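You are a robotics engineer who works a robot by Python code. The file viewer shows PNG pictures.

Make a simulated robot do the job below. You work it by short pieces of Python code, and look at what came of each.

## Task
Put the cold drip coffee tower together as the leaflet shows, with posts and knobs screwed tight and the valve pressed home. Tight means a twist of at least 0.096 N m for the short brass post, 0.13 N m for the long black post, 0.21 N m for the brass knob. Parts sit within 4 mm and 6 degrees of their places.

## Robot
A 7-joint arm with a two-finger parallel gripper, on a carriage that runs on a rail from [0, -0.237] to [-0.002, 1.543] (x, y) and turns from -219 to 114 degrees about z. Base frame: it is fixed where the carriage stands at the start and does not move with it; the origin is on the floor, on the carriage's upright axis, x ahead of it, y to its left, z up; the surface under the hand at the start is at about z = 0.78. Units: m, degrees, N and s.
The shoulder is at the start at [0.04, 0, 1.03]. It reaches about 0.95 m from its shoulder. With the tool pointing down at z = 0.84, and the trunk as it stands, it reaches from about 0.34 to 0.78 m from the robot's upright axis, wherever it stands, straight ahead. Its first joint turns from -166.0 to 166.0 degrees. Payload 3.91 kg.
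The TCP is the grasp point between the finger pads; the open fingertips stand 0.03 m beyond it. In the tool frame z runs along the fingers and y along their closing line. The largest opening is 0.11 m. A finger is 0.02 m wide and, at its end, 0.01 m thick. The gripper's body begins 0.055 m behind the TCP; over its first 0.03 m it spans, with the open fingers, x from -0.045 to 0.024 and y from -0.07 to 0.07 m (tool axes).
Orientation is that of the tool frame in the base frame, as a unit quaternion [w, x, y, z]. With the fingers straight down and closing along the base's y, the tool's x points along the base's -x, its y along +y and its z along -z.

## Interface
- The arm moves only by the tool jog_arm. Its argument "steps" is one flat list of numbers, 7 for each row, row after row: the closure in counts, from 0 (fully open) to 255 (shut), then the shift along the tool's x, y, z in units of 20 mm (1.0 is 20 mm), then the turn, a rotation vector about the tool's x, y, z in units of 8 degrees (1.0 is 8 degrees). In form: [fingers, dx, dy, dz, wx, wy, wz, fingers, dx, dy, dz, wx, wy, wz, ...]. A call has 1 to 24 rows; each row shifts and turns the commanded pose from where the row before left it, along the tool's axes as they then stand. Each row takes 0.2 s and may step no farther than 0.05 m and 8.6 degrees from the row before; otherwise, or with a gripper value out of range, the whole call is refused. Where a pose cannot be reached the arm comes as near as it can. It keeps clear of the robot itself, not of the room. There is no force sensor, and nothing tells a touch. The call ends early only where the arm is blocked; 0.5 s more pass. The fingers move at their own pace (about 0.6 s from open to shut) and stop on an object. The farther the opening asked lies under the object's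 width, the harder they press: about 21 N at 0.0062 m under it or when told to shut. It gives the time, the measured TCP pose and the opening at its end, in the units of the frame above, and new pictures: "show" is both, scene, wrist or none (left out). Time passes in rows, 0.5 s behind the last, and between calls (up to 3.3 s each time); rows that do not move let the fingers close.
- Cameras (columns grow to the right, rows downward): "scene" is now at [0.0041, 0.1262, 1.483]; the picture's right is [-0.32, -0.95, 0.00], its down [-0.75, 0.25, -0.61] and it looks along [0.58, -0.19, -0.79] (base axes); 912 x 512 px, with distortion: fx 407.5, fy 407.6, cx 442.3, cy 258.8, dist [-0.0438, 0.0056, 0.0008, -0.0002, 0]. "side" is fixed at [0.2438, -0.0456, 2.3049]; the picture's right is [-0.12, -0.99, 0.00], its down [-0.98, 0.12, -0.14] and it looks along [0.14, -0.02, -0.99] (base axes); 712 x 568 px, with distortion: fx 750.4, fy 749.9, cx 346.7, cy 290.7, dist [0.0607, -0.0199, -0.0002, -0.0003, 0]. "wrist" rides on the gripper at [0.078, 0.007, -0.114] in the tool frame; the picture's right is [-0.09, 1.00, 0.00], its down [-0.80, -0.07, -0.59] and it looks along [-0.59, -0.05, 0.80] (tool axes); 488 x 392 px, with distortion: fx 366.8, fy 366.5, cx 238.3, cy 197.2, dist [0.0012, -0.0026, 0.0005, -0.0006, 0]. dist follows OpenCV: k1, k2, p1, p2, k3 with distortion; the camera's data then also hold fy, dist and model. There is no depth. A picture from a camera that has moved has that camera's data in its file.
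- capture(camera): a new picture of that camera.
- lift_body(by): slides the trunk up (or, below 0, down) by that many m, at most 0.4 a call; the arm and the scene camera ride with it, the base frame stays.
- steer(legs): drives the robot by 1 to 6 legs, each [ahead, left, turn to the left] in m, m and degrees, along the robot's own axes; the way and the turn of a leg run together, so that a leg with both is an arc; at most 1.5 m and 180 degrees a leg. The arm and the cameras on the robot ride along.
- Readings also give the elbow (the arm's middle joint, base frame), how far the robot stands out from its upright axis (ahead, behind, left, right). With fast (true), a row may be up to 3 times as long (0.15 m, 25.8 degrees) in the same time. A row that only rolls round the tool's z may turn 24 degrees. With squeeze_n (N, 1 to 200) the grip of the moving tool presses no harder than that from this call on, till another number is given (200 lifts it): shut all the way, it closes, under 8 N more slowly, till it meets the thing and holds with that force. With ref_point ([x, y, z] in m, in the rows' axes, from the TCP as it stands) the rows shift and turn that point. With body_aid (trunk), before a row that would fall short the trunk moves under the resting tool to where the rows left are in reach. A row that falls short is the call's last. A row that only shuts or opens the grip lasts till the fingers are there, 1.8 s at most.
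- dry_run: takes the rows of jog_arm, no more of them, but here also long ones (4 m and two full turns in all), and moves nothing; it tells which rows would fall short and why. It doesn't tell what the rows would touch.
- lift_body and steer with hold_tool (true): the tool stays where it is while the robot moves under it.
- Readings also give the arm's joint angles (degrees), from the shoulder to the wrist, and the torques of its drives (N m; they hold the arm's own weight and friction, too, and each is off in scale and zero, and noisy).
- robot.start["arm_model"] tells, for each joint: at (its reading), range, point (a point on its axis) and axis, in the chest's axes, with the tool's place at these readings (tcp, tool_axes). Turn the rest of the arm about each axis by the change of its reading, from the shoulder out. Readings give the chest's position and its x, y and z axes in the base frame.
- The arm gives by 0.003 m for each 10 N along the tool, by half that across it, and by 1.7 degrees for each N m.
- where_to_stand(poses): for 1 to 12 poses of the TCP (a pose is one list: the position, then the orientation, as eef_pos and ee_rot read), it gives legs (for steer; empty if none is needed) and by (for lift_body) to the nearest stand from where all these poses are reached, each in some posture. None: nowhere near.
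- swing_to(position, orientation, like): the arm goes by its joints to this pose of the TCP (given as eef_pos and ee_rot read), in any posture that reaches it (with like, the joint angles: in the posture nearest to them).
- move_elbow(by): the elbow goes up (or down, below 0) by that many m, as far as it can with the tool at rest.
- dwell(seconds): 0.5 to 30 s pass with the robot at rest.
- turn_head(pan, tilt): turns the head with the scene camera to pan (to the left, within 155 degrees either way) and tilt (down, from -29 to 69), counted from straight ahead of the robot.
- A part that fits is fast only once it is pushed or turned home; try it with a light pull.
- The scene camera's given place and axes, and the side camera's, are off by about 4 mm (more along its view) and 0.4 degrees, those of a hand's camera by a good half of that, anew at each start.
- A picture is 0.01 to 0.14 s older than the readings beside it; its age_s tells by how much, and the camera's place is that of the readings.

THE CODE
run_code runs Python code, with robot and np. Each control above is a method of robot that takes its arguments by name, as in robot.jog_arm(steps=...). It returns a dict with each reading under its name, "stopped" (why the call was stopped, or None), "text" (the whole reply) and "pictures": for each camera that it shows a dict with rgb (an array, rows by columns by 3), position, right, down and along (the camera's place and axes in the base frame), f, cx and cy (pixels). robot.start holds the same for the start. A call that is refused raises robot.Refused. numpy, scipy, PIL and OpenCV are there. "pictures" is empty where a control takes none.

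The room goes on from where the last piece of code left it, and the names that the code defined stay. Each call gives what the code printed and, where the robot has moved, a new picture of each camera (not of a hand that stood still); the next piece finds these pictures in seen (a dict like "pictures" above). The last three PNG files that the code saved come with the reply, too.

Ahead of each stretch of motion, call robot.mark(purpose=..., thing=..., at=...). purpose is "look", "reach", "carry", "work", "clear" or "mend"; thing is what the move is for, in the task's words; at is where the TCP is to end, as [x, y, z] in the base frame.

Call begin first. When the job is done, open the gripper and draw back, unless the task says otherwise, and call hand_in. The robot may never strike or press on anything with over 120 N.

Request:
begin()

```text
The code runs in /workdir/runs/start0.
t: 0.0
eef_pos: [0.5127, 0.0608, 1.1165]
ee_rot: [0.0, -0.001, 1.0, 0.0]
width: 0.1099
joint angles: [-9.0, 12.9, -1.9, 94.2, 0.4, 72.9, 7.0]
joint torques: [0.1, -13.34, 0.36, -9.07, 0.17, -0.02, -0.1]
elbow: [0.1591, 0.0188, 1.3931]
trunk travel left (down, up): [-0.475, 0.115]
robot x, y, heading: [0.0015, -0.0002, 0.3]
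stands out: [0.558, 0.209, 1.753, 0.447]
chest position: [-0.0001, -0.0007, 1.0306]
chest axes: [[1.0, 0.0, 0.0], [0.0, 1.0, 0.0], [0.0, 0.0, 1.0]]
head pan, tilt: [-18.4, 52.4]
at 0 s; pictures: scene, wrist, side
```

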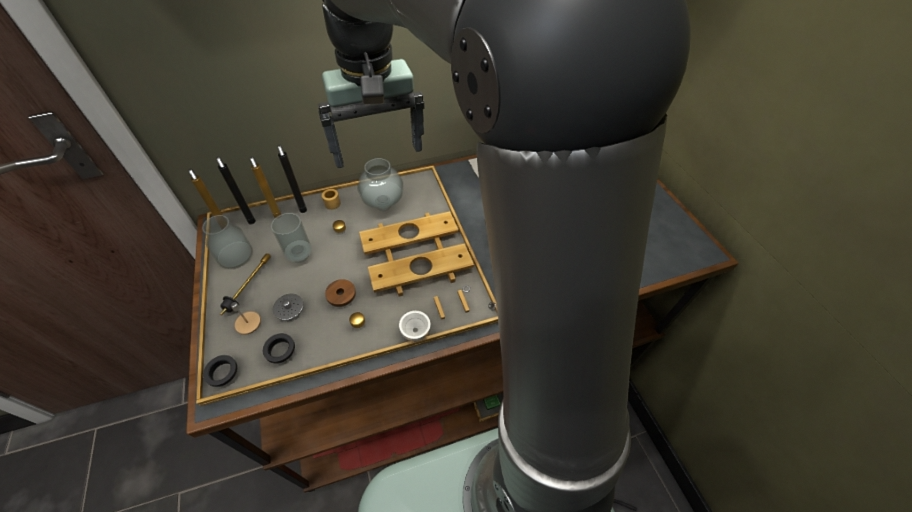

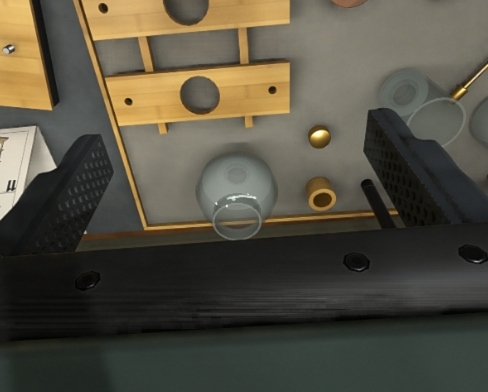

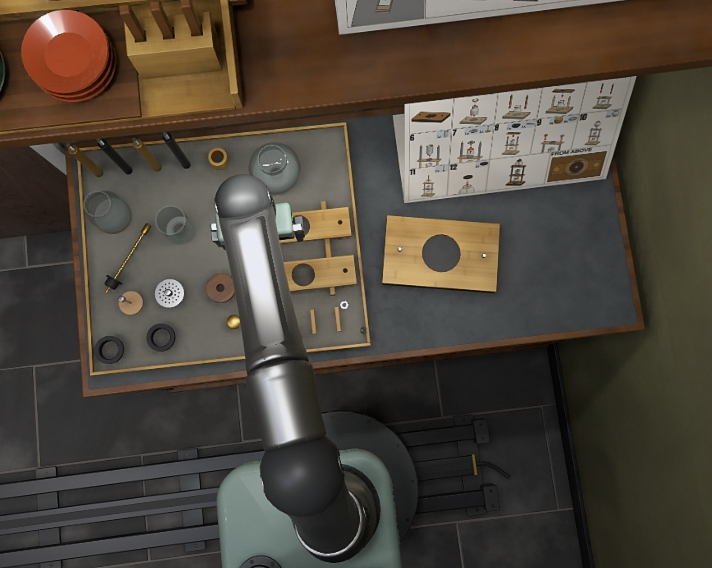

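```python
import numpy as np, cv2, json
from PIL import Image
s=robot.start
print(s.keys())
for k,v in s.items():
    if k not in('pictures',): print(k, v)
for k,p in s['pictures'].items():
    print(k,{a:(b if a!='rgb' else b.shape) for a,b in p.items()})
def crop(p,x0,y0,x1,y1,k,name):
    im=p['rgb'] if isinstance(p,dict) else p
    c=cv2.resize(im[y0:y1,x0:x1],None,fx=k,fy=k,interpolation=cv2.INTER_CUBIC)
    Image.fromarray(c).save(name)
crop(s['pictures']['side'],385,60,645,215,6,'a.png')
crop(s['pictures']['side'],60,110,380,390,4,'b.png')
crop(s['pictures']['scene'],180,130,510,420,4,'c.png')
```

```text
dict_keys(['stopped', 'text', 't', 'eef_pos', 'ee_rot', 'width', 'joint angles', 'joint torques', 'elbow', 'trunk travel left (down, up)', 'robot x, y, heading', 'stands out', 'chest position', 'chest axes', 'head pan, tilt', 'pictures', 'arm_model'])
stopped None
text t: 0.0
eef_pos: [0.5127, 0.0608, 1.1165]
ee_rot: [0.0, -0.001, 1.0, 0.0]
width: 0.1099
joint angles: [-9.0, 12.9, -1.9, 94.2, 0.4, 72.9, 7.0]
joint torques: [0.1, -13.34, 0.36, -9.07, 0.17, -0.02, -0.1]
elbow: [0.1591, 0.0188, 1.3931]
trunk travel left (down, up): [-0.475, 0.115]
robot x, y, heading: [0.0015, -0.0002, 0.3]
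stands out: [0.558, 0.209, 1.753, 0.447]
chest position: [-0.0001, -0.0007, 1.0306]
chest axes: [[1.0, 0.0, 0.0], [0.0, 1.0, 0.0], [0.0, 0.0, 1.0]]
head pan, tilt: [-18.4, 52.4]
t 0.0
eef_pos [0.5127, 0.0608, 1.1165]
ee_rot [0.0, -0.001, 1.0, 0.0]
width 0.1099
joint angles [-9.0, 12.9, -1.9, 94.2, 0.4, 72.9, 7.0]
joint torques [0.1, -13.34, 0.36, -9.07, 0.17, -0.02, -0.1]
elbow [0.1591, 0.0188, 1.3931]
trunk travel left (down, up) [-0.475, 0.115]
robot x, y, heading [0.0015, -0.0002, 0.3]
stands out [0.558, 0.209, 1.753, 0.447]
chest position [-0.0001, -0.0007, 1.0306]
chest axes [[1.0, 0.0, 0.0], [0.0, 1.0, 0.0], [0.0, 0.0, 1.0]]
head pan, tilt [-18.4, 52.4]
arm_model {'at': [-8.99, 12.91, -1.87, 94.19, 0.45, 72.9, 7.02], 'range': [[-164.0, 164.0], [-84.0, 118.0], [-147.0, 147.0], [2.0, 147.0], [-164.0, 164.0], [-115.0, 115.0], [-172.0, 172.0]], 'point': [[0.04, 0.0, -0.16], [0.04, 0.0, 0.0], [0.0652, 0.004, 0.1111], [0.1604, 0.0178, 0.362], [0.2807, 0.033, 0.3642], [0.5129, 0.0616, 0.2923], [0.5129, 0.0617, 0.2223]], 'axis': [[0.0, 0.0, -1.0], [-0.1563, 0.9877, 0.0], [0.2207, 0.0349, 0.9747], [-0.1248, 0.9922, -0.0073], [0.9486, 0.1172, -0.294], [-0.1225, 0.9925, 0.0002], [0.0001, 0.0002, -1.0]], 'slides': [False, False, False, False, False, False, False], 'tcp': [0.5129, 0.0617, 0.0873], 'tool_axes': [[-1.0, -0.0004, -0.0001], [-0.0004, 1.0, 0.0002], [0.0001, 0.0002, -1.0]]}
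scene {'position': array([0.0041, 0.1262, 1.483 ]), 'right': array([-0.3155, -0.9489,  0.    ]), 'down': array([-0.7522,  0.25  , -0.6097]), 'along': array([ 0.5786, -0.1923, -0.7926]), 'f': 407.5, 'cx': 442.3, 'cy': 258.8, 'fy': 407.6, 'dist': array([-0.0438,  0.0056,  0.0008, -0.0002,  0.    ]), 'model': 'radial', 'age_s': 0.082, 'rgb': (512, 912, 3)}
wrist {'position': array([0.4357, 0.0678, 1.2311]), 'right': array([ 8.670e-02,  9.963e-01, -7.000e-04]), 'down': array([ 0.8016, -0.0694,  0.5938]), 'along': array([ 0.5915, -0.052 , -0.8046]), 'f': 366.8, 'cx': 238.3, 'cy': 197.2, 'fy': 366.5, 'dist': array([ 0.0012, -0.0026,  0.0005, -0.0006,  0.    ]), 'model': 'radial', 'age_s': 0.09, 'rgb': (392, 488, 3)}
side {'position': array([ 0.2438, -0.0456,  2.3049]), 'right': array([-0.1176, -0.9931,  0.    ]), 'down': array([-0.9829,  0.1164, -0.1429]), 'along': array([ 0.1419, -0.0168, -0.9897]), 'f': 750.4, 'cx': 346.7, 'cy': 290.7, 'fy': 749.9, 'dist': array([ 0.0607, -0.0199, -0.0002, -0.0003,  0.    ]), 'model': 'radial', 'age_s': 0.089, 'rgb': (568, 712, 3)}
at 0 s; pictures: a.png, b.png, c.png
```

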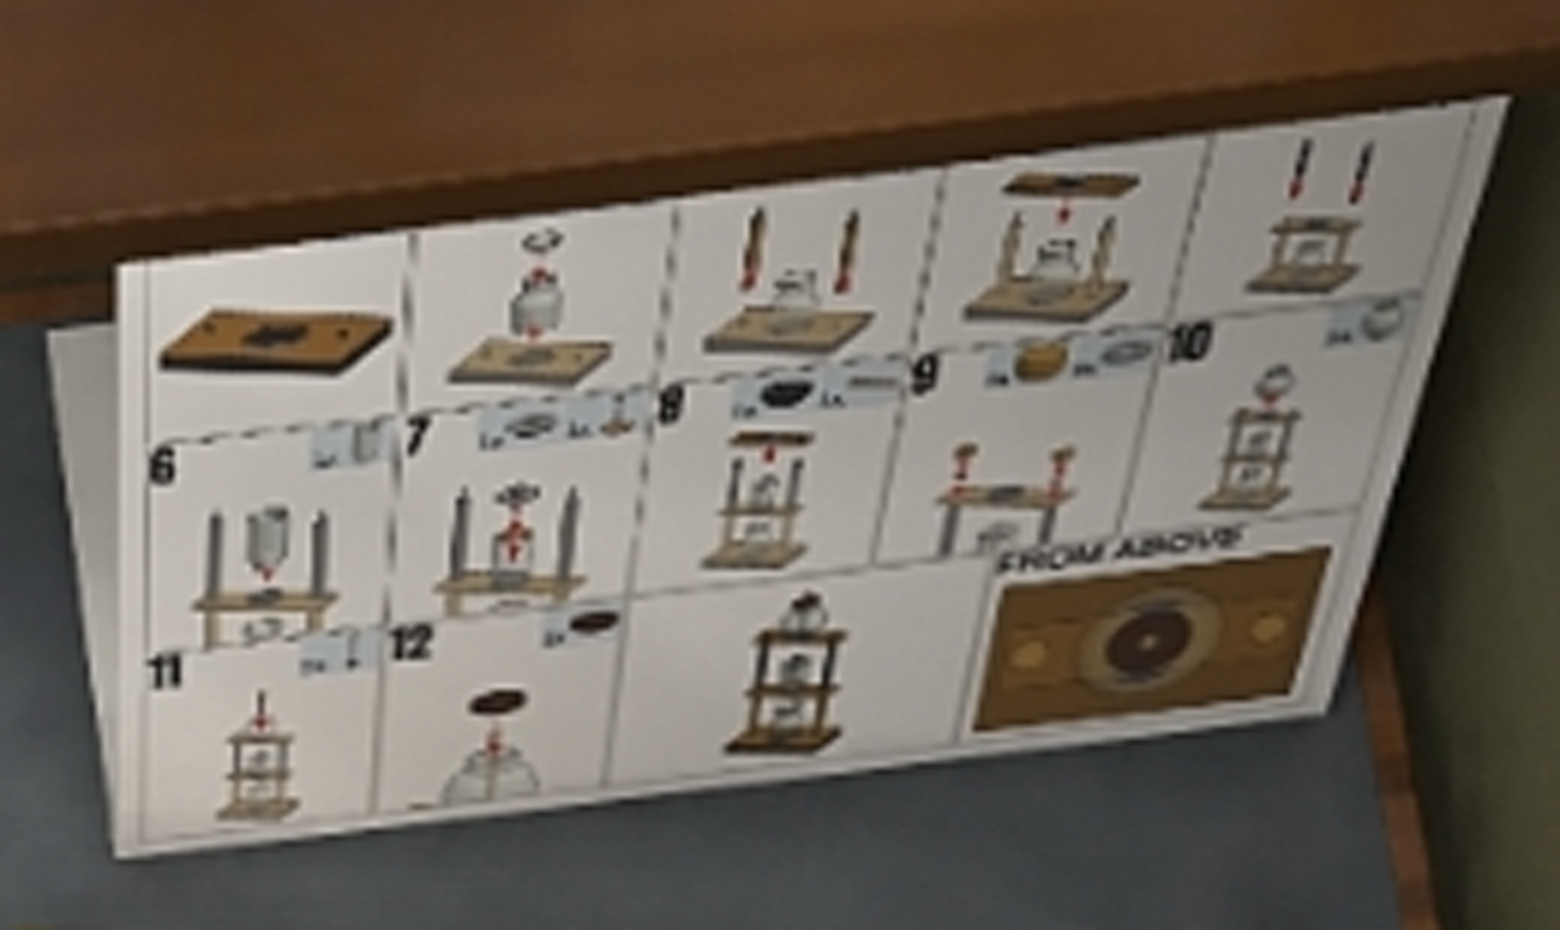

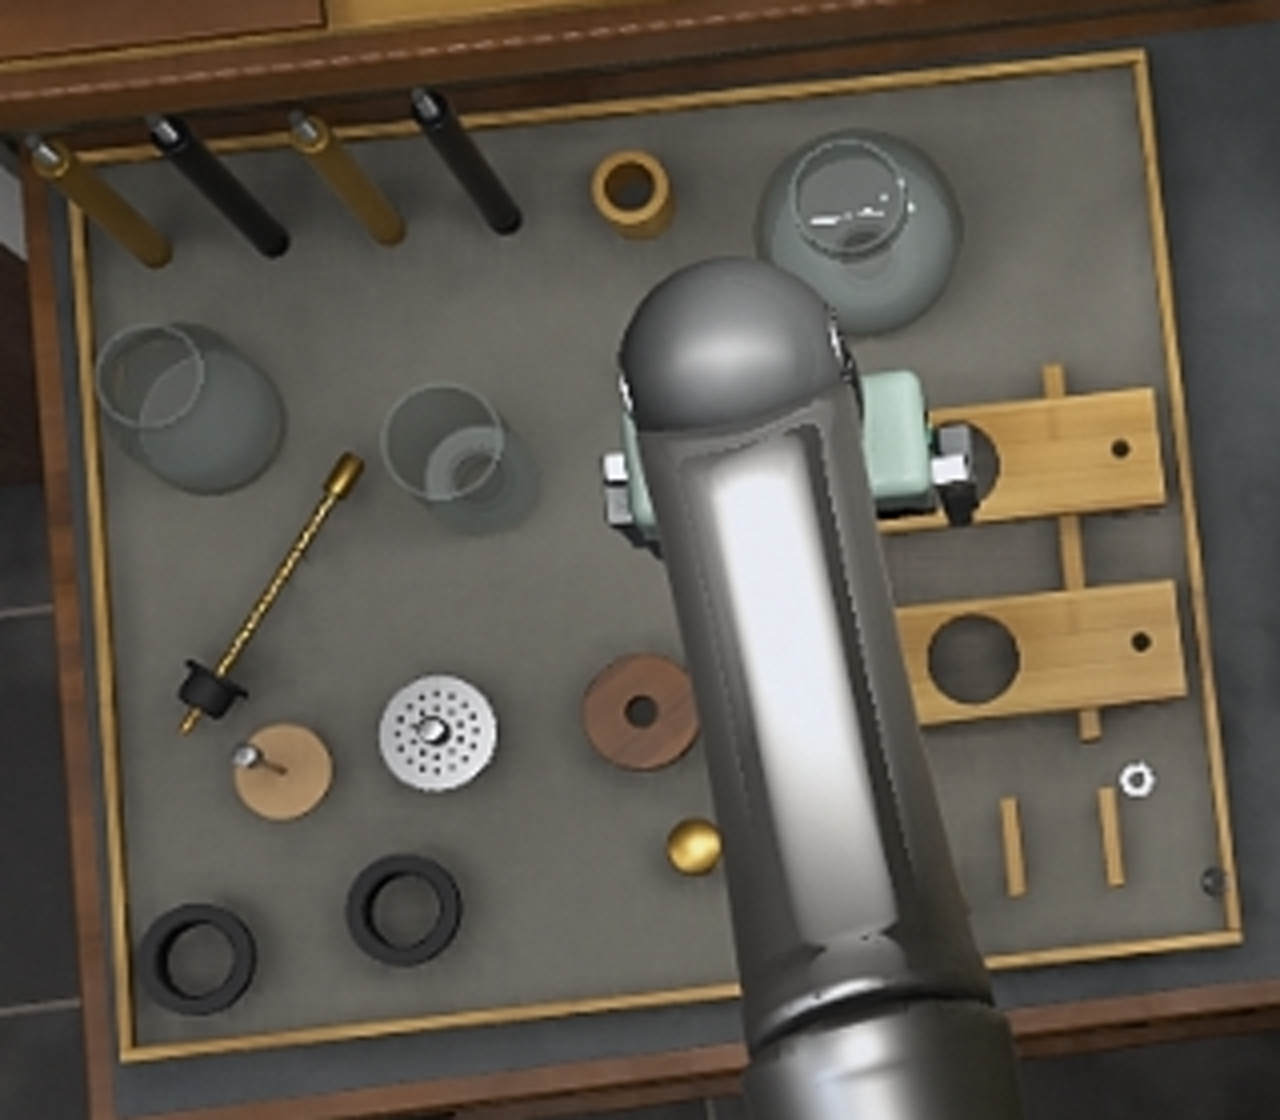

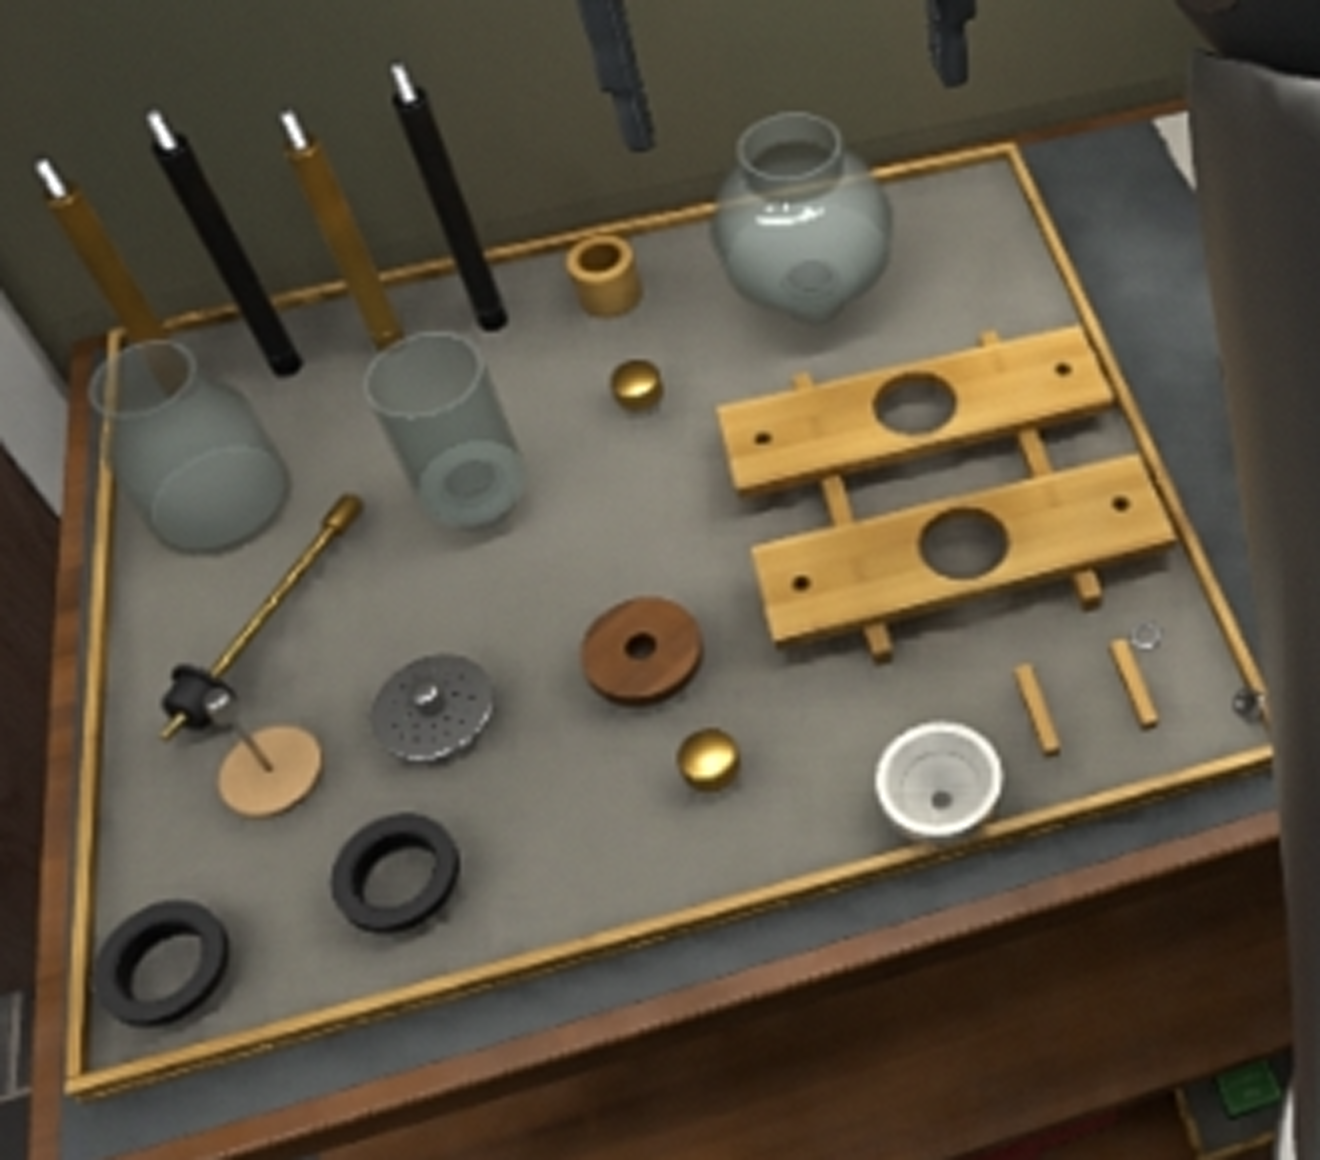

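```python
crop(s['pictures']['side'],320,0,712,130,4,'a.png')
crop(s['pictures']['side'],360,190,660,360,5,'b.png')
crop(s['pictures']['wrist'],0,0,488,392,3,'c.png')
```

```text
at 0 s; pictures: a.png, b.png, c.png
```

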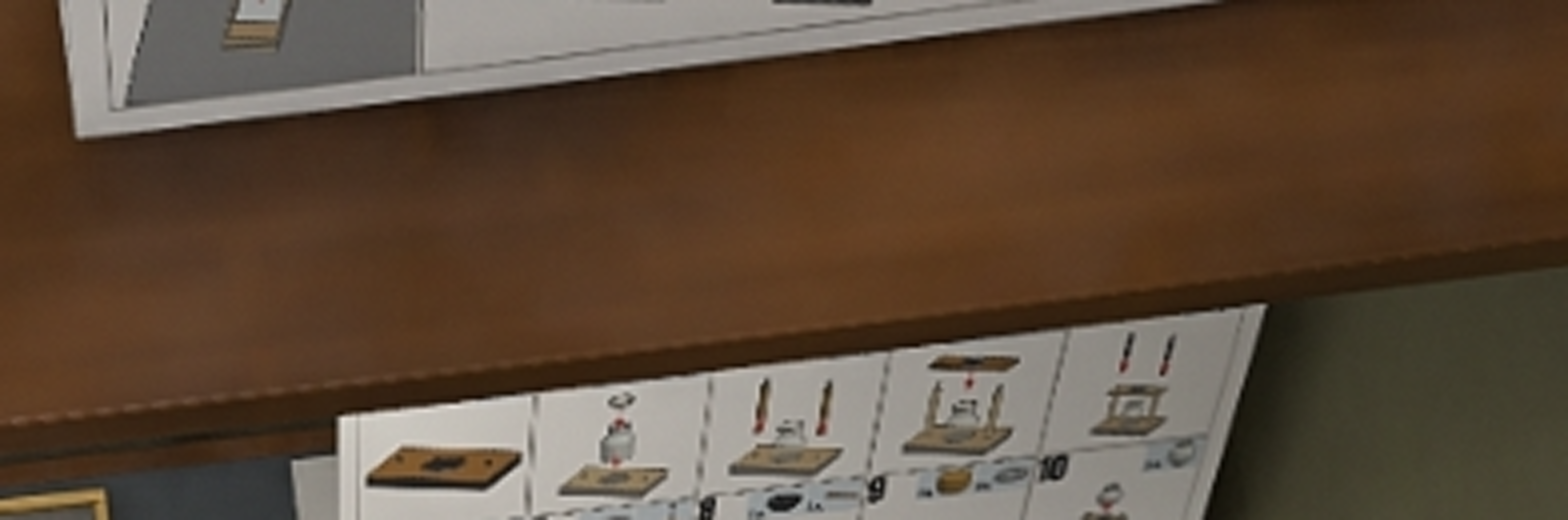

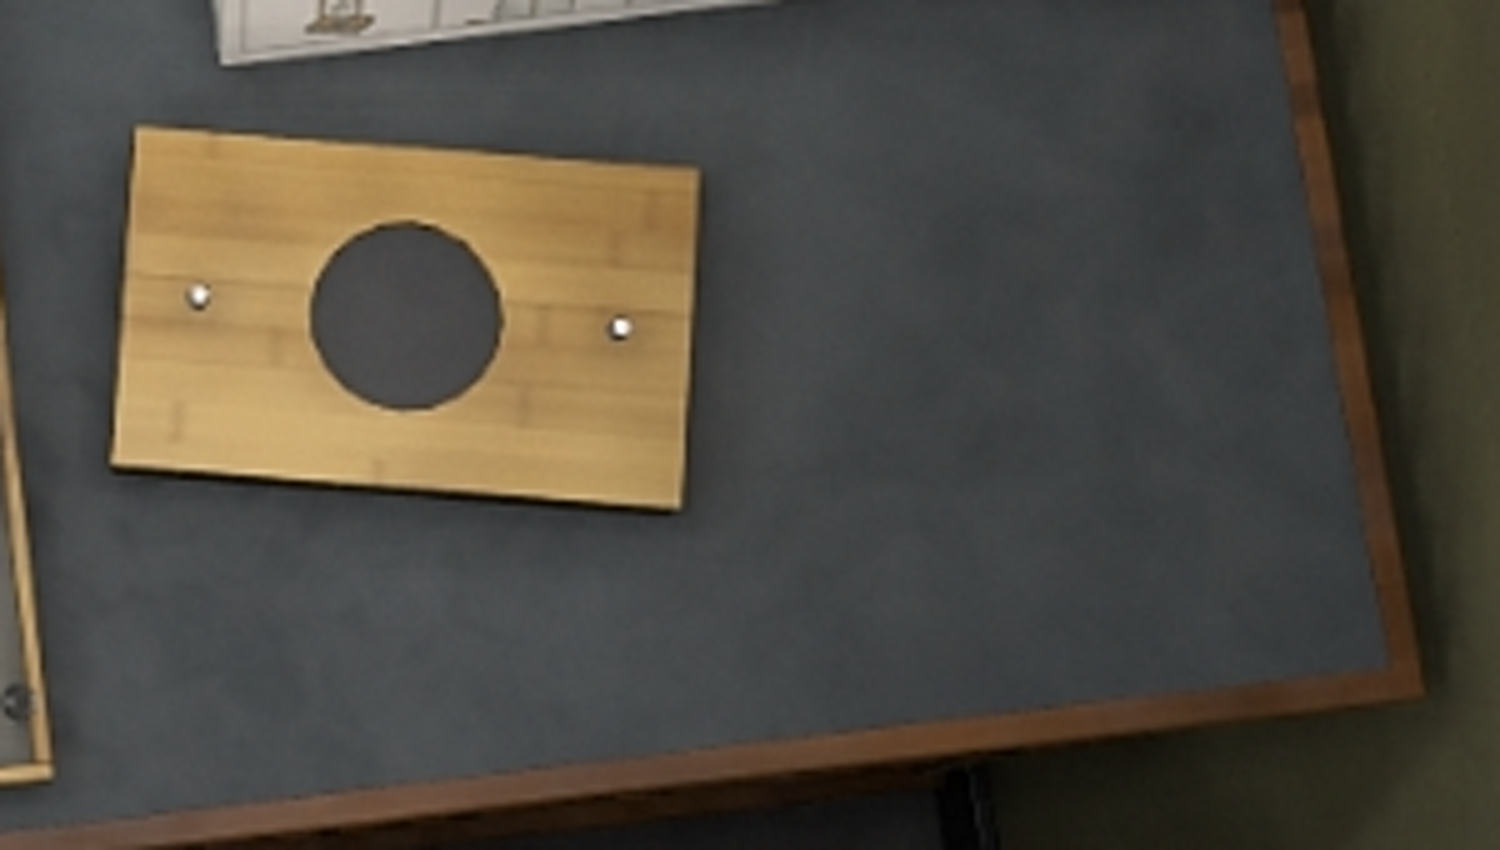

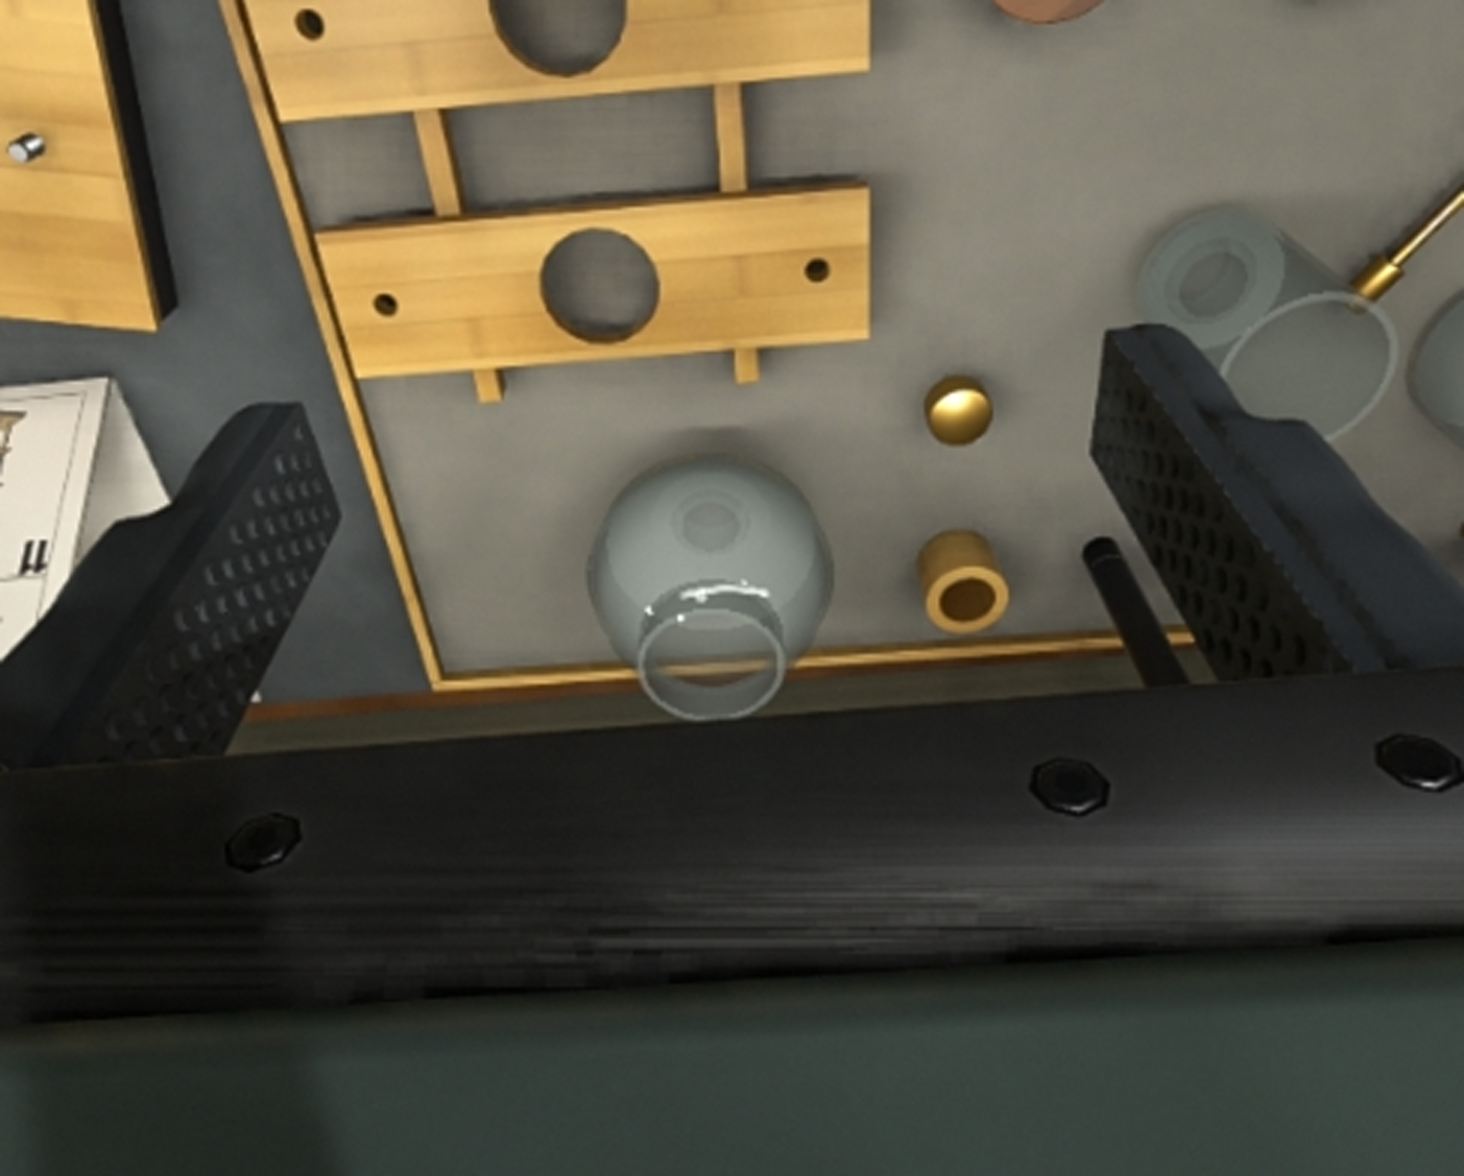

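```python
from scipy.spatial.transform import Rotation as Rot
from scipy.optimize import least_squares
import pickle
def camR(p): 
    R=np.array([p['right'],p['down'],p['along']],float)
    u,_,vt=np.linalg.svd(R); return u@vt
def K(p): return np.array([[p['f'],0,p['cx']],[0,p.get('fy',p['f']),p['cy']],[0,0,1.]])
def proj(p,P):
    P=np.asarray(P,float); one=P.ndim==1; P=P.reshape(-1,3)
    Q=(P-p['position'])@camR(p).T
    uv,_=cv2.projectPoints(Q,np.zeros(3),np.zeros(3),K(p),np.array(p['dist'],float))
    uv=uv.reshape(-1,2); return uv[0] if one else uv
def ray(p,uv):
    uv=np.asarray(uv,float); one=uv.ndim==1
    n=cv2.undistortPointsIter(uv.reshape(-1,1,2),K(p),np.array(p['dist'],float),None,None,(3,50,1e-10)).reshape(-1,2)
    d=np.c_[n,np.ones(len(n))]@camR(p); d/=np.linalg.norm(d,axis=1)[:,None]
    return d[0] if one else d
def onz(p,uv,z):
    d=ray(p,uv); o=np.asarray(p['position'])
    return o+d*((z-o[2])/d[...,2])[...,None]
def tri(*obs):
    A=np.zeros((3,3));b=np.zeros(3)
    for p,uv in obs:
        d=ray(p,uv);M=np.eye(3)-np.outer(d,d);A+=M;b+=M@p['position']
    X=np.linalg.solve(A,b)
    return X,[np.round(proj(p,X)-uv,1) for p,uv in obs]
def uc(u,v,x0,y0,k): return np.array([(u+.5)/k-.5+x0,(v+.5)/k-.5+y0])
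np.set_printoptions(precision=4,suppress=True,linewidth=160)
S0=s['pictures']
robot.mark(purpose='look',thing='leaflet',at=s['eef_pos'])
r=robot.turn_head(pan=-5,tilt=10)
print(r['text'])
H1=r['pictures']['scene']
crop(H1,0,0,912,512,2,'a.png')
```

```text
t: 1.5
eef_pos: [0.5127, 0.0608, 1.1164]
ee_rot: [0.0, -0.001, 1.0, 0.0]
width: 0.1099
joint angles: [-9.0, 12.9, -1.9, 94.2, 0.4, 72.9, 7.0]
joint torques: [-0.15, -13.53, 0.37, -9.27, 0.17, -0.04, -0.04]
elbow: [0.1591, 0.0188, 1.3931]
trunk travel left (down, up): [-0.475, 0.115]
robot x, y, heading: [0.0015, -0.0002, 0.3]
stands out: [0.558, 0.209, 1.753, 0.447]
chest position: [-0.0001, -0.0007, 1.0306]
chest axes: [[1.0, 0.0, 0.0], [0.0, 1.0, 0.0], [0.0, 0.0, 1.0]]
head pan, tilt: [-5.0, 10.0]
at 1 s; pictures: scene, wrist, side, a.png
```

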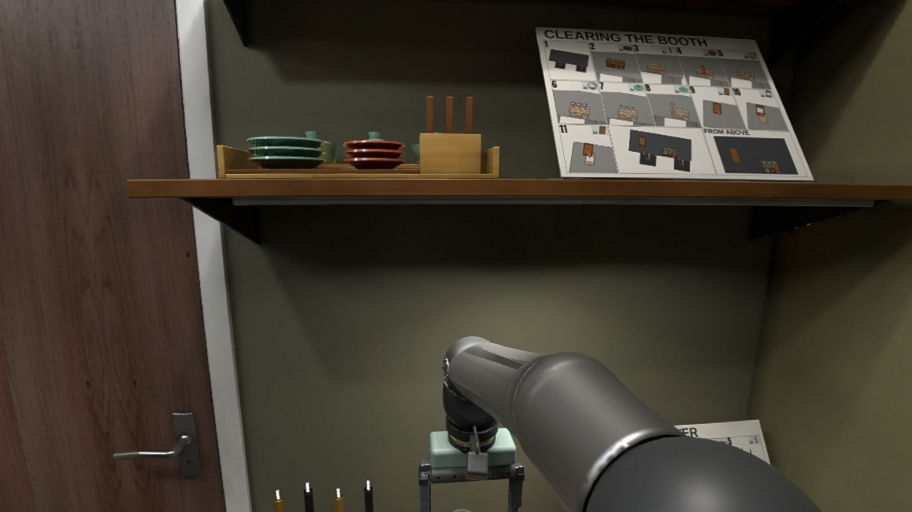

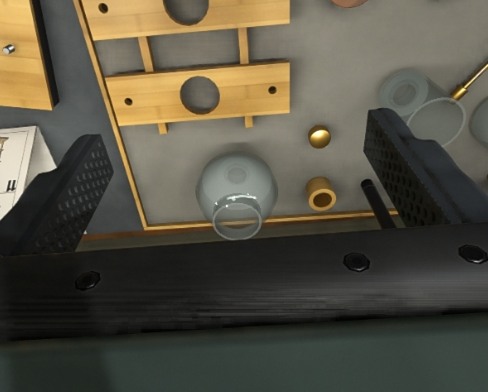

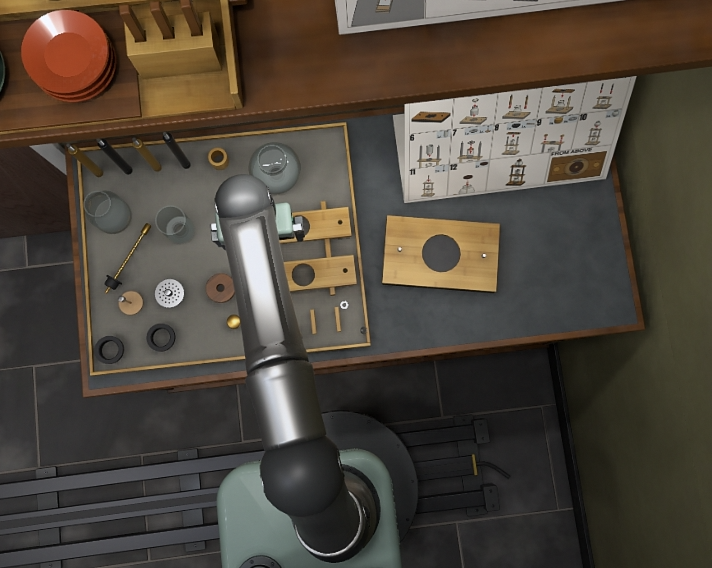

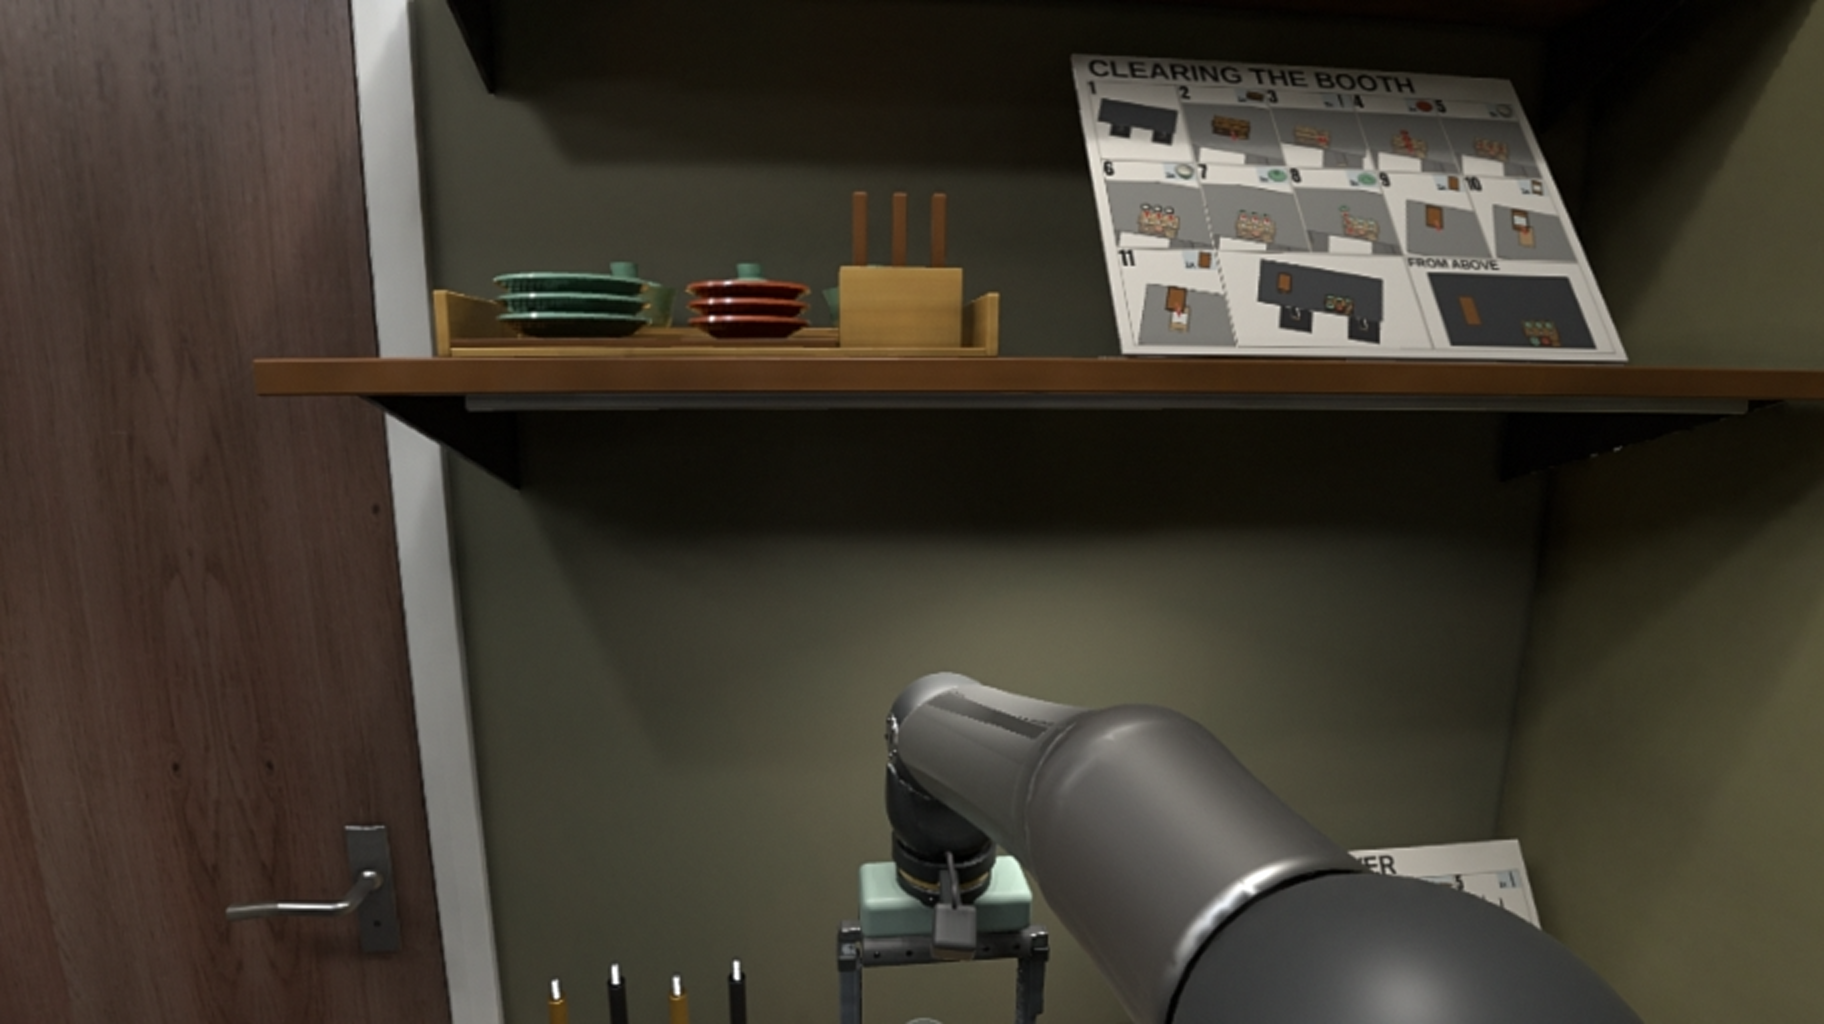

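```python
Sd,Sc,W0=S0['side'],S0['scene'],S0['wrist']
b=lambda u,v:uc(u,v,60,110,4); c=lambda u,v:uc(u,v,180,130,4); w=lambda u,v:uc(u,v,0,0,3)
pts={'post1top':[(Sd,b(40,147)),(Sc,c(44,163))],
'post2top':[(Sd,b(160,125)),(Sc,c(156,117))],
'post3top':[(Sd,b(301,121)),(Sc,c(289,116))],
'post4top':[(Sd,b(423,99)),(Sc,c(398,68))],
'cup top':[(Sd,b(630,187)),(Sc,c(601,258)),(W0,w(967,598))],
'globe top':[(Sd,b(849,198)),(Sc,c(790,146)),(W0,w(711,665))],
'carafe top':[(Sd,b(150,375)),(Sc,c(142,380))],
'cyl top':[(Sd,b(443,441)),(Sc,c(426,375)),(W0,w(1310,369))],
'plank far holeR':[(Sd,b(1121,448)),(Sc,c(1063,369)),(W0,w(385,304))],
'plank far holeL':[(Sc,c(763,438)),(W0,w(817,269))],
'plank near holeR':[(Sd,b(1141,641)),(Sc,c(1121,503)),(W0,w(310,24))],
'plank near c':[(Sd,b(974,659)),(Sc,c(964,542))],
'lid':[(Sd,b(641,710)),(Sc,c(641,646))],
'knob1':[(Sd,b(695,846)),(Sc,c(709,758))],
'knob2':[(Sc,c(637,384)),(W0,w(958,409))],
'perf knob':[(Sd,b(431,730)),(Sc,c(427,695))],
'filter knob':[(Sd,b(245,756)),(Sc,c(217,699))],
'filter base':[(Sd,b(284,772)),(Sc,c(270,770))],
'ring1':[(Sd,b(197,958)),(Sc,c(162,962))],
'ring2':[(Sd,b(404,909)),(Sc,c(395,871))],
'washer':[(Sd,b(1137,779)),(Sc,c(1146,634))],
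'washer2':[(Sd,b(1214,881)),(Sc,c(1247,704))],
'valve knob':[(Sd,b(345,474)),(Sc,c(343,514)),(W0,w(1378,278))],
'valve tip':[(Sd,b(185,730)),(Sc,c(166,735))],
'tray c1':[(Sd,b(1143,53)),(Sc,c(1013,148)),(W0,w(437,686))],
'tray c2':[(Sd,b(125,1056)),(Sc,c(72,1087))],
'stud L':[(Sd,uc(199,294,360,190,5)),(W0,w(20,150))],
'board c':[(Sd,uc(136,127,360,190,5)),(W0,w(157,330))],
'leaf BL':[(Sd,uc(220,65,360,190,5)),(W0,w(108,378))],
'shelf leaf BL':[(Sd,uc(78,137,320,0,4)),(H1,uc(1123,354,0,0,2))],
}
for k,o in pts.items(): print(k,*tri(*o))
print(onz(Sd,[[100,137],[400,103],[700,68]],1.47))
for n,uv in dict(studR=(621,326),ctr=(407,315),c1=(136,127),c2=(701,170),c3=(682,509),c4=(111,465)).items(): print(n,onz(Sd,uc(*uv,360,190,5),0.80))
print(onz(Sd,[[403,203],[606,178],[645,328],[84,395]],0.78))
```

```text
post1top [0.7672 0.4094 0.9512] [array([ 0.4, -0.1]), array([-0.4,  0. ])]
post2top [0.7664 0.3494 0.9648] [array([ 0.6, -0.1]), array([-0.6,  0. ])]
post3top [0.7674 0.2894 0.9488] [array([ 0.6, -0. ]), array([-0.6,  0. ])]
post4top [0.7651 0.2288 0.9655] [array([ 0.7, -0. ]), array([-0.6,  0. ])]
cup top [0.7658 0.1594 0.807 ] [array([1.1, 1. ]), array([-1.2,  1. ]), array([-0.9,  2.6])]
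globe top [0.7163 0.0417 0.9008] [array([1.3, 0.6]), array([-0.8,  0.6]), array([0.4, 1.8])]
carafe top [0.6756 0.3905 0.8773] [array([ 0.2, -0. ]), array([-0.2,  0. ])]
cyl top [0.6177 0.2506 0.8899] [array([0.5, 2.8]), array([-1.3,  0.7]), array([-3.2,  6.4])]
plank far holeR [ 0.597  -0.0773  0.806 ] [array([1.9, 2.2]), array([-0.4, -0.4]), array([2.9, 3.1])]
plank far holeL [0.5896 0.0937 0.8166] [array([0.2, 0. ]), array([0.4, 0.1])]
plank near holeR [ 0.4946 -0.0749  0.8106] [array([1.6, 2.8]), array([-0.4, -1. ]), array([3.4, 4.2])]
plank near c [0.5025 0.0107 0.7994] [array([1.1, 0.3]), array([-1.1, -0.1])]
lid [0.4987 0.183  0.7883] [array([0.8, 0. ]), array([-0.9,  0.1])]
knob1 [0.4264 0.1629 0.7845] [array([0.9, 0.1]), array([-0.9,  0. ])]
knob2 [0.6596 0.1521 0.8068] [array([0.2, 0. ]), array([0.3, 0.1])]
perf knob [0.5006 0.289  0.7919] [array([ 0.7, -0.1]), array([-0.8,  0.1])]
filter knob [0.4891 0.3681 0.8469] [array([ 0.3, -0.1]), array([-0.3,  0.1])]
filter base [0.4899 0.3688 0.7795] [array([ 0., -0.]), array([-0.,  0.])]
ring1 [0.3999 0.4181 0.7845] [array([-0.2,  0.1]), array([ 0.2, -0.1])]
ring2 [0.4122 0.3127 0.7855] [array([ 0.1, -0. ]), array([-0.1,  0. ])]
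washer [ 0.434  -0.0654  0.7752] [array([1.5, 0.6]), array([-1.6, -0.3])]
washer2 [ 0.3766 -0.098   0.7787] [array([1.4, 0.7]), array([-1.6, -0.4])]
valve knob [0.631  0.3228 0.791 ] [array([0.3, 3.5]), array([-1. ,  0.5]), array([-3. ,  6.7])]
valve tip [0.5144 0.4116 0.7961] [array([ 0.1, -0. ]), array([-0.1,  0. ])]
tray c1 [ 0.8159 -0.1149  0.7825] [array([2. , 0.8]), array([-0.9, -0.3]), array([1.3, 0.3])]
tray c2 [0.3557 0.4591 0.7783] [array([-0.3,  0.1]), array([ 0.4, -0.2])]
stud L [ 0.5235 -0.1857  0.8271] [array([0.3, 2.4]), array([1.7, 4.9])]
board c [ 0.5986 -0.1717  0.811 ] [array([0.9, 2.2]), array([2.1, 3.7])]
leaf BL [ 0.6247 -0.211   0.7938] [array([0.9, 2.2]), array([2.2, 3.4])]
shelf leaf BL [ 0.6184 -0.0842  1.5645] [array([2.1, 0.6]), array([-1.5, -0.2])]
[[ 0.5739  0.2005  1.47  ]
 [ 0.5751 -0.1472  1.47  ]
 [ 0.5737 -0.4956  1.47  ]]
studR [ 0.5001 -0.3571  0.8   ]
ctr [ 0.5149 -0.2713  0.8   ]
c1 [ 0.606  -0.1715  0.8   ]
c2 [ 0.5606 -0.3987  0.8   ]
c3 [ 0.4226 -0.3707  0.8   ]
c4 [ 0.4677 -0.1438  0.8   ]
[[ 0.6323 -0.2099  0.78  ]
 [ 0.6345 -0.6355  0.78  ]
 [ 0.3158 -0.6612  0.78  ]
 [ 0.315   0.4741  0.78  ]]
at 1 s; pictures: none, as the robot has not moved
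```

```python
AM=s['arm_model']
Q0=np.array(AM['at']);PTS=np.array(AM['point']);AX=np.array(AM['axis']);AX/=np.linalg.norm(AX,axis=1)[:,None]
RNG=np.array(AM['range'])
TA=np.array(AM['tool_axes']).T
def fk(q,chest=(0,0,1.0306),head=0):
    R=np.eye(3);t=np.zeros(3);js=[]
    for i in range(7):
        js.append(R@PTS[i]+t)
        Ri=Rot.from_rotvec(AX[i]*np.radians(q[i]-Q0[i])).as_matrix()
        t=t+R@(PTS[i]-Ri@PTS[i]);R=R@Ri
    C=Rot.from_euler('z',head,degrees=True).as_matrix();ch=np.array(chest)
    return C@(R@np.array(AM['tcp'])+t)+ch,C@R@TA,np.array(js)@C.T+ch
def ik(p,R,q0,chest=(0,0,1.0306),head=0):
    def f(q):
        a,B,_=fk(q,chest,head)
        return np.r_[(a-p)*1000,Rot.from_matrix(B@R.T).as_rotvec()*300,(q-q0)*0.003,q[2]*0.005]
    r=least_squares(f,np.clip(q0,RNG[:,0]+.01,RNG[:,1]-.01),bounds=(RNG[:,0],RNG[:,1]))
    return r.x,np.linalg.norm(r.fun[:6])
R0=np.diag([-1.,1,-1])
def Rz(a): return Rot.from_euler('z',a,degrees=True).as_matrix()
def Ry(a): return Rot.from_euler('y',a,degrees=True).as_matrix()
def Rx(a): return Rot.from_euler('x',a,degrees=True).as_matrix()
def ori(yaw=0,tilt=0,roll=0): return Rz(yaw)@Ry(-tilt)@R0@Rz(roll)
def q2R(q): return Rot.from_quat([q[1],q[2],q[3],q[0]]).as_matrix()
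def R2q(R):
    x=Rot.from_matrix(R).as_quat(); return [float(x[3]),float(x[0]),float(x[1]),float(x[2])]
class St: pass
st=St(); st.p=np.array(s['eef_pos'],float); st.R=q2R(s['ee_rot']); st.g=0; st.last=r; st.log=[]
PIC={}
def cnt(wd): return float(np.clip(255*(1-wd/0.11),0,255))
def plan(wps,v=0.042,wv=7.5,blend=0.04,ease=True,p0=None,Rs=None,g0=None,rollv=20):
    """wps: list of (pos,R or None,grip or None). Gives the list of (p,R,g) per row on a rounded, eased path."""
    p=st.p if p0 is None else p0; R=st.R if Rs is None else Rs; g=st.g if g0 is None else g0
    Ps=[np.array(p,float)];Rr=[R];G=[g]
    for wp in wps:
        Ps.append(np.array(wp[0],float) if wp[0] is not None else Ps[-1]);Rr.append(wp[1] if len(wp)>1 and wp[1] is not None else Rr[-1]);G.append(wp[2] if len(wp)>2 and wp[2] is not None else G[-1])
    L=[];rv=[]
    for i in range(len(wps)):
        x=Rot.from_matrix(Rr[i].T@Rr[i+1]).as_rotvec();rv.append(x)
        vi=wps[i][3] if len(wps[i])>3 else v
        L.append(max(np.linalg.norm(Ps[i+1]-Ps[i])/vi,np.degrees(np.linalg.norm(x))/wv,1e-3))
    T=np.r_[0,np.cumsum(L)]
    def at(t):
        t=min(max(t,0),T[-1]);i=min(np.searchsorted(T,t,side='right')-1,len(L)-1);u=(t-T[i])/L[i]
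        return Ps[i]+(Ps[i+1]-Ps[i])*u,Rr[i]@Rot.from_rotvec(rv[i]*u).as_matrix(),G[i]+(G[i+1]-G[i])*u
    n=max(1,int(np.ceil(T[-1]-1e-6)));h=T[-1]/n
    out=[]
    if ease and n>=2:
        for k in range(1,n+2):
            ts=[(k-1+e)*h for e in (0.0,0.25,0.5,0.75,1.0)]
            ts=[t-0.0 for t in ts]
            if k==n+1: out.append(at(T[-1]));break
            A=[at(t) for t in ts]; m=A[2]
            out.append((np.mean([a[0] for a in A],axis=0),m[1],m[2]))
    else:
        out=[at(k*h) for k in range(1,n+1)]
    return out
def rows_of(seq,p=None,R=None):
    p=st.p if p is None else p;R=st.R if R is None else R;rows=[]
    for (p1,R1,g) in seq:
        rows.append([float(round(g))]+list(R.T@(p1-p)/0.02)+list(np.degrees(Rot.from_matrix(R.T@R1).as_rotvec())/8));p,R=p1,R1
    return rows
def flat(rows): return [float(x) for r_ in rows for x in r_]
def report(r):
    Rm=q2R(r['ee_rot']);e=np.degrees(Rot.from_matrix(Rm@st.R.T).as_rotvec())
    print('t',r['t'],'pos',r['eef_pos'],'err mm',np.round((np.array(r['eef_pos'])-st.p)*1000,1),'rot err',np.round(e,2),'w',r['width'],'stop',r['stopped'])
    print('   q',r['joint angles'],'tau',r['joint torques'],'chest',r['chest position'])
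def run(seq,name=None,show='none',quiet=False,**kw):
    for i in range(0,len(seq),24):
        part=seq[i:i+24];last=i+24>=len(seq)
        a=dict(steps=flat(rows_of(part)),**kw)
        if last and (name or show!='none'): a['show']=show if show!='none' else 'both'
        r=robot.jog_arm(**a);st.last=r;st.log.append({k:v for k,v in r.items() if k!='pictures'})
        st.p,st.R,st.g=part[-1]
        if r['stopped']:
            print('STOPPED',r['text']);st.p=np.array(r['eef_pos']);st.R=q2R(r['ee_rot']);raise RuntimeError('stopped')
    if name:
        for k,p in r['pictures'].items():
            p['tcp']=np.array(r['eef_pos']);p['Rt']=q2R(r['ee_rot']);p['q']=r['joint angles'];PIC[name+'_'+k[0]]=p
    if not quiet: report(r)
    return r
def go(wps,name=None,show='none',v=0.042,wv=7.5,ease=True,quiet=False,**kw): return run(plan(wps,v=v,wv=wv,ease=ease),name,show,quiet,**kw)
def dry(wps):
    seq=plan(wps);print(len(seq),'rows')
    if len(seq)>24: seq=[seq[i] for i in np.linspace(0,len(seq)-1,24).round().astype(int)]
    print(robot.dry_run(steps=flat(rows_of(seq)))['text'])
def snap(name,cam):
    r=robot.capture(camera=cam);p=r['pictures'][cam];PIC[name]=p;return p
# leaflet plane
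d=ray(H1,(759.5,420));t=(-0.635-H1['position'][1])/d[1];print('leaf top right',H1['position']+t*d)
for uv in [(300,181),(300,197),(700,183),(700,199)]:
    d=ray(H1,uv);print('shelf',H1['position']+d*(0.545-H1['position'][0])/d[0])
print(onz(Sd,[[100,131],[400,98],[700,63]],1.56))
Rl=ori(0,33);camT=np.array([0.078,0.007,-0.114]);pl=np.array([0.37,-0.40,1.15])-Rl@camT;print(pl)
print(ik(pl,Rl,Q0))
dry([(pl,Rl)])
```

```text
leaf top right [ 0.7669 -0.635   1.0416]
shelf [0.545  0.2714 1.5566]
shelf [0.545  0.2724 1.5371]
shelf [ 0.545  -0.2546  1.556 ]
shelf [ 0.545  -0.2569  1.5345]
[[ 0.5447  0.1734  1.56  ]
 [ 0.5447 -0.1369  1.56  ]
 [ 0.5435 -0.448   1.56  ]]
[ 0.4975 -0.407   1.0969]
(array([ 48.3618,  23.3113,  -1.7294,  88.047 ,  33.3465,  50.957 , -67.1498]), np.float64(0.00036067332825759986))
13 rows
every row is in reach
at 1 s; pictures: scene, wrist, side
```

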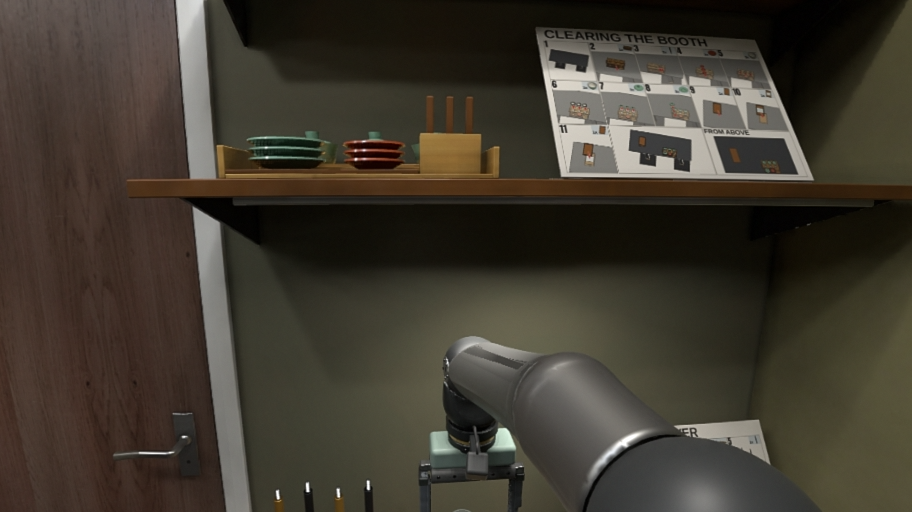

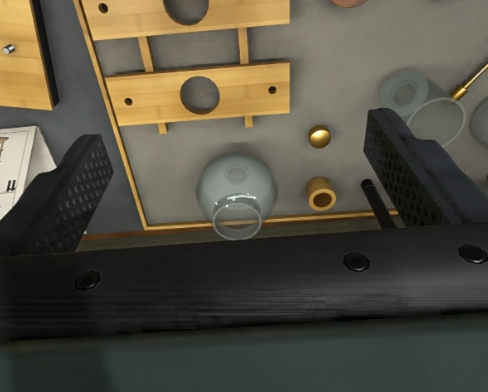

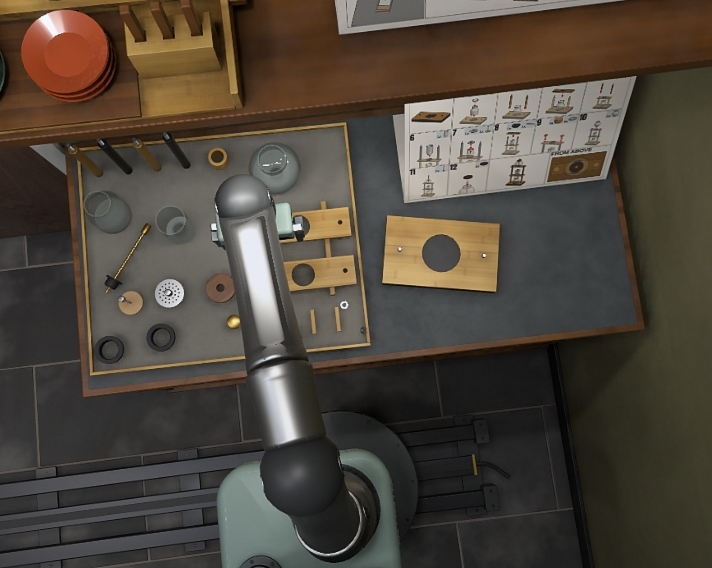

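```python
def campose(c,R): return np.array(c)-R@camT
Rl=ori(0,50);pl=campose((0.43,-0.41,1.10),Rl)
robot.mark(purpose='look',thing='leaflet',at=pl.tolist())
r=go([(pl,Rl)],name='L1')
def wshow(p,name,k=3,box=(0,0,488,260),flip=True):
    im=p['rgb'][box[1]:box[3],box[0]:box[2]]
    if flip: im=im[::-1,::-1]
    Image.fromarray(cv2.resize(np.ascontiguousarray(im),None,fx=k,fy=k,interpolation=cv2.INTER_CUBIC)).save(name)
wshow(PIC['L1_w'],'a.png',3.5)
r=robot.turn_head(pan=-12,tilt=50);PIC['H2']=r['pictures']['scene']
```

```text
t 4.5 pos [0.5679, -0.4151, 1.0863] err mm [ 0.4  1.9 -0.2] rot err [-0.   0.1  0. ] w 0.1099 stop None
   q [46.8, 29.1, -2.0, 87.2, 59.3, 42.9, -86.5] tau [-0.56, -18.77, 0.87, -8.98, 0.85, -0.25, -0.09] chest [-0.0001, -0.0005, 1.0306]
at 6 s; pictures: scene, wrist, side, a.png
```

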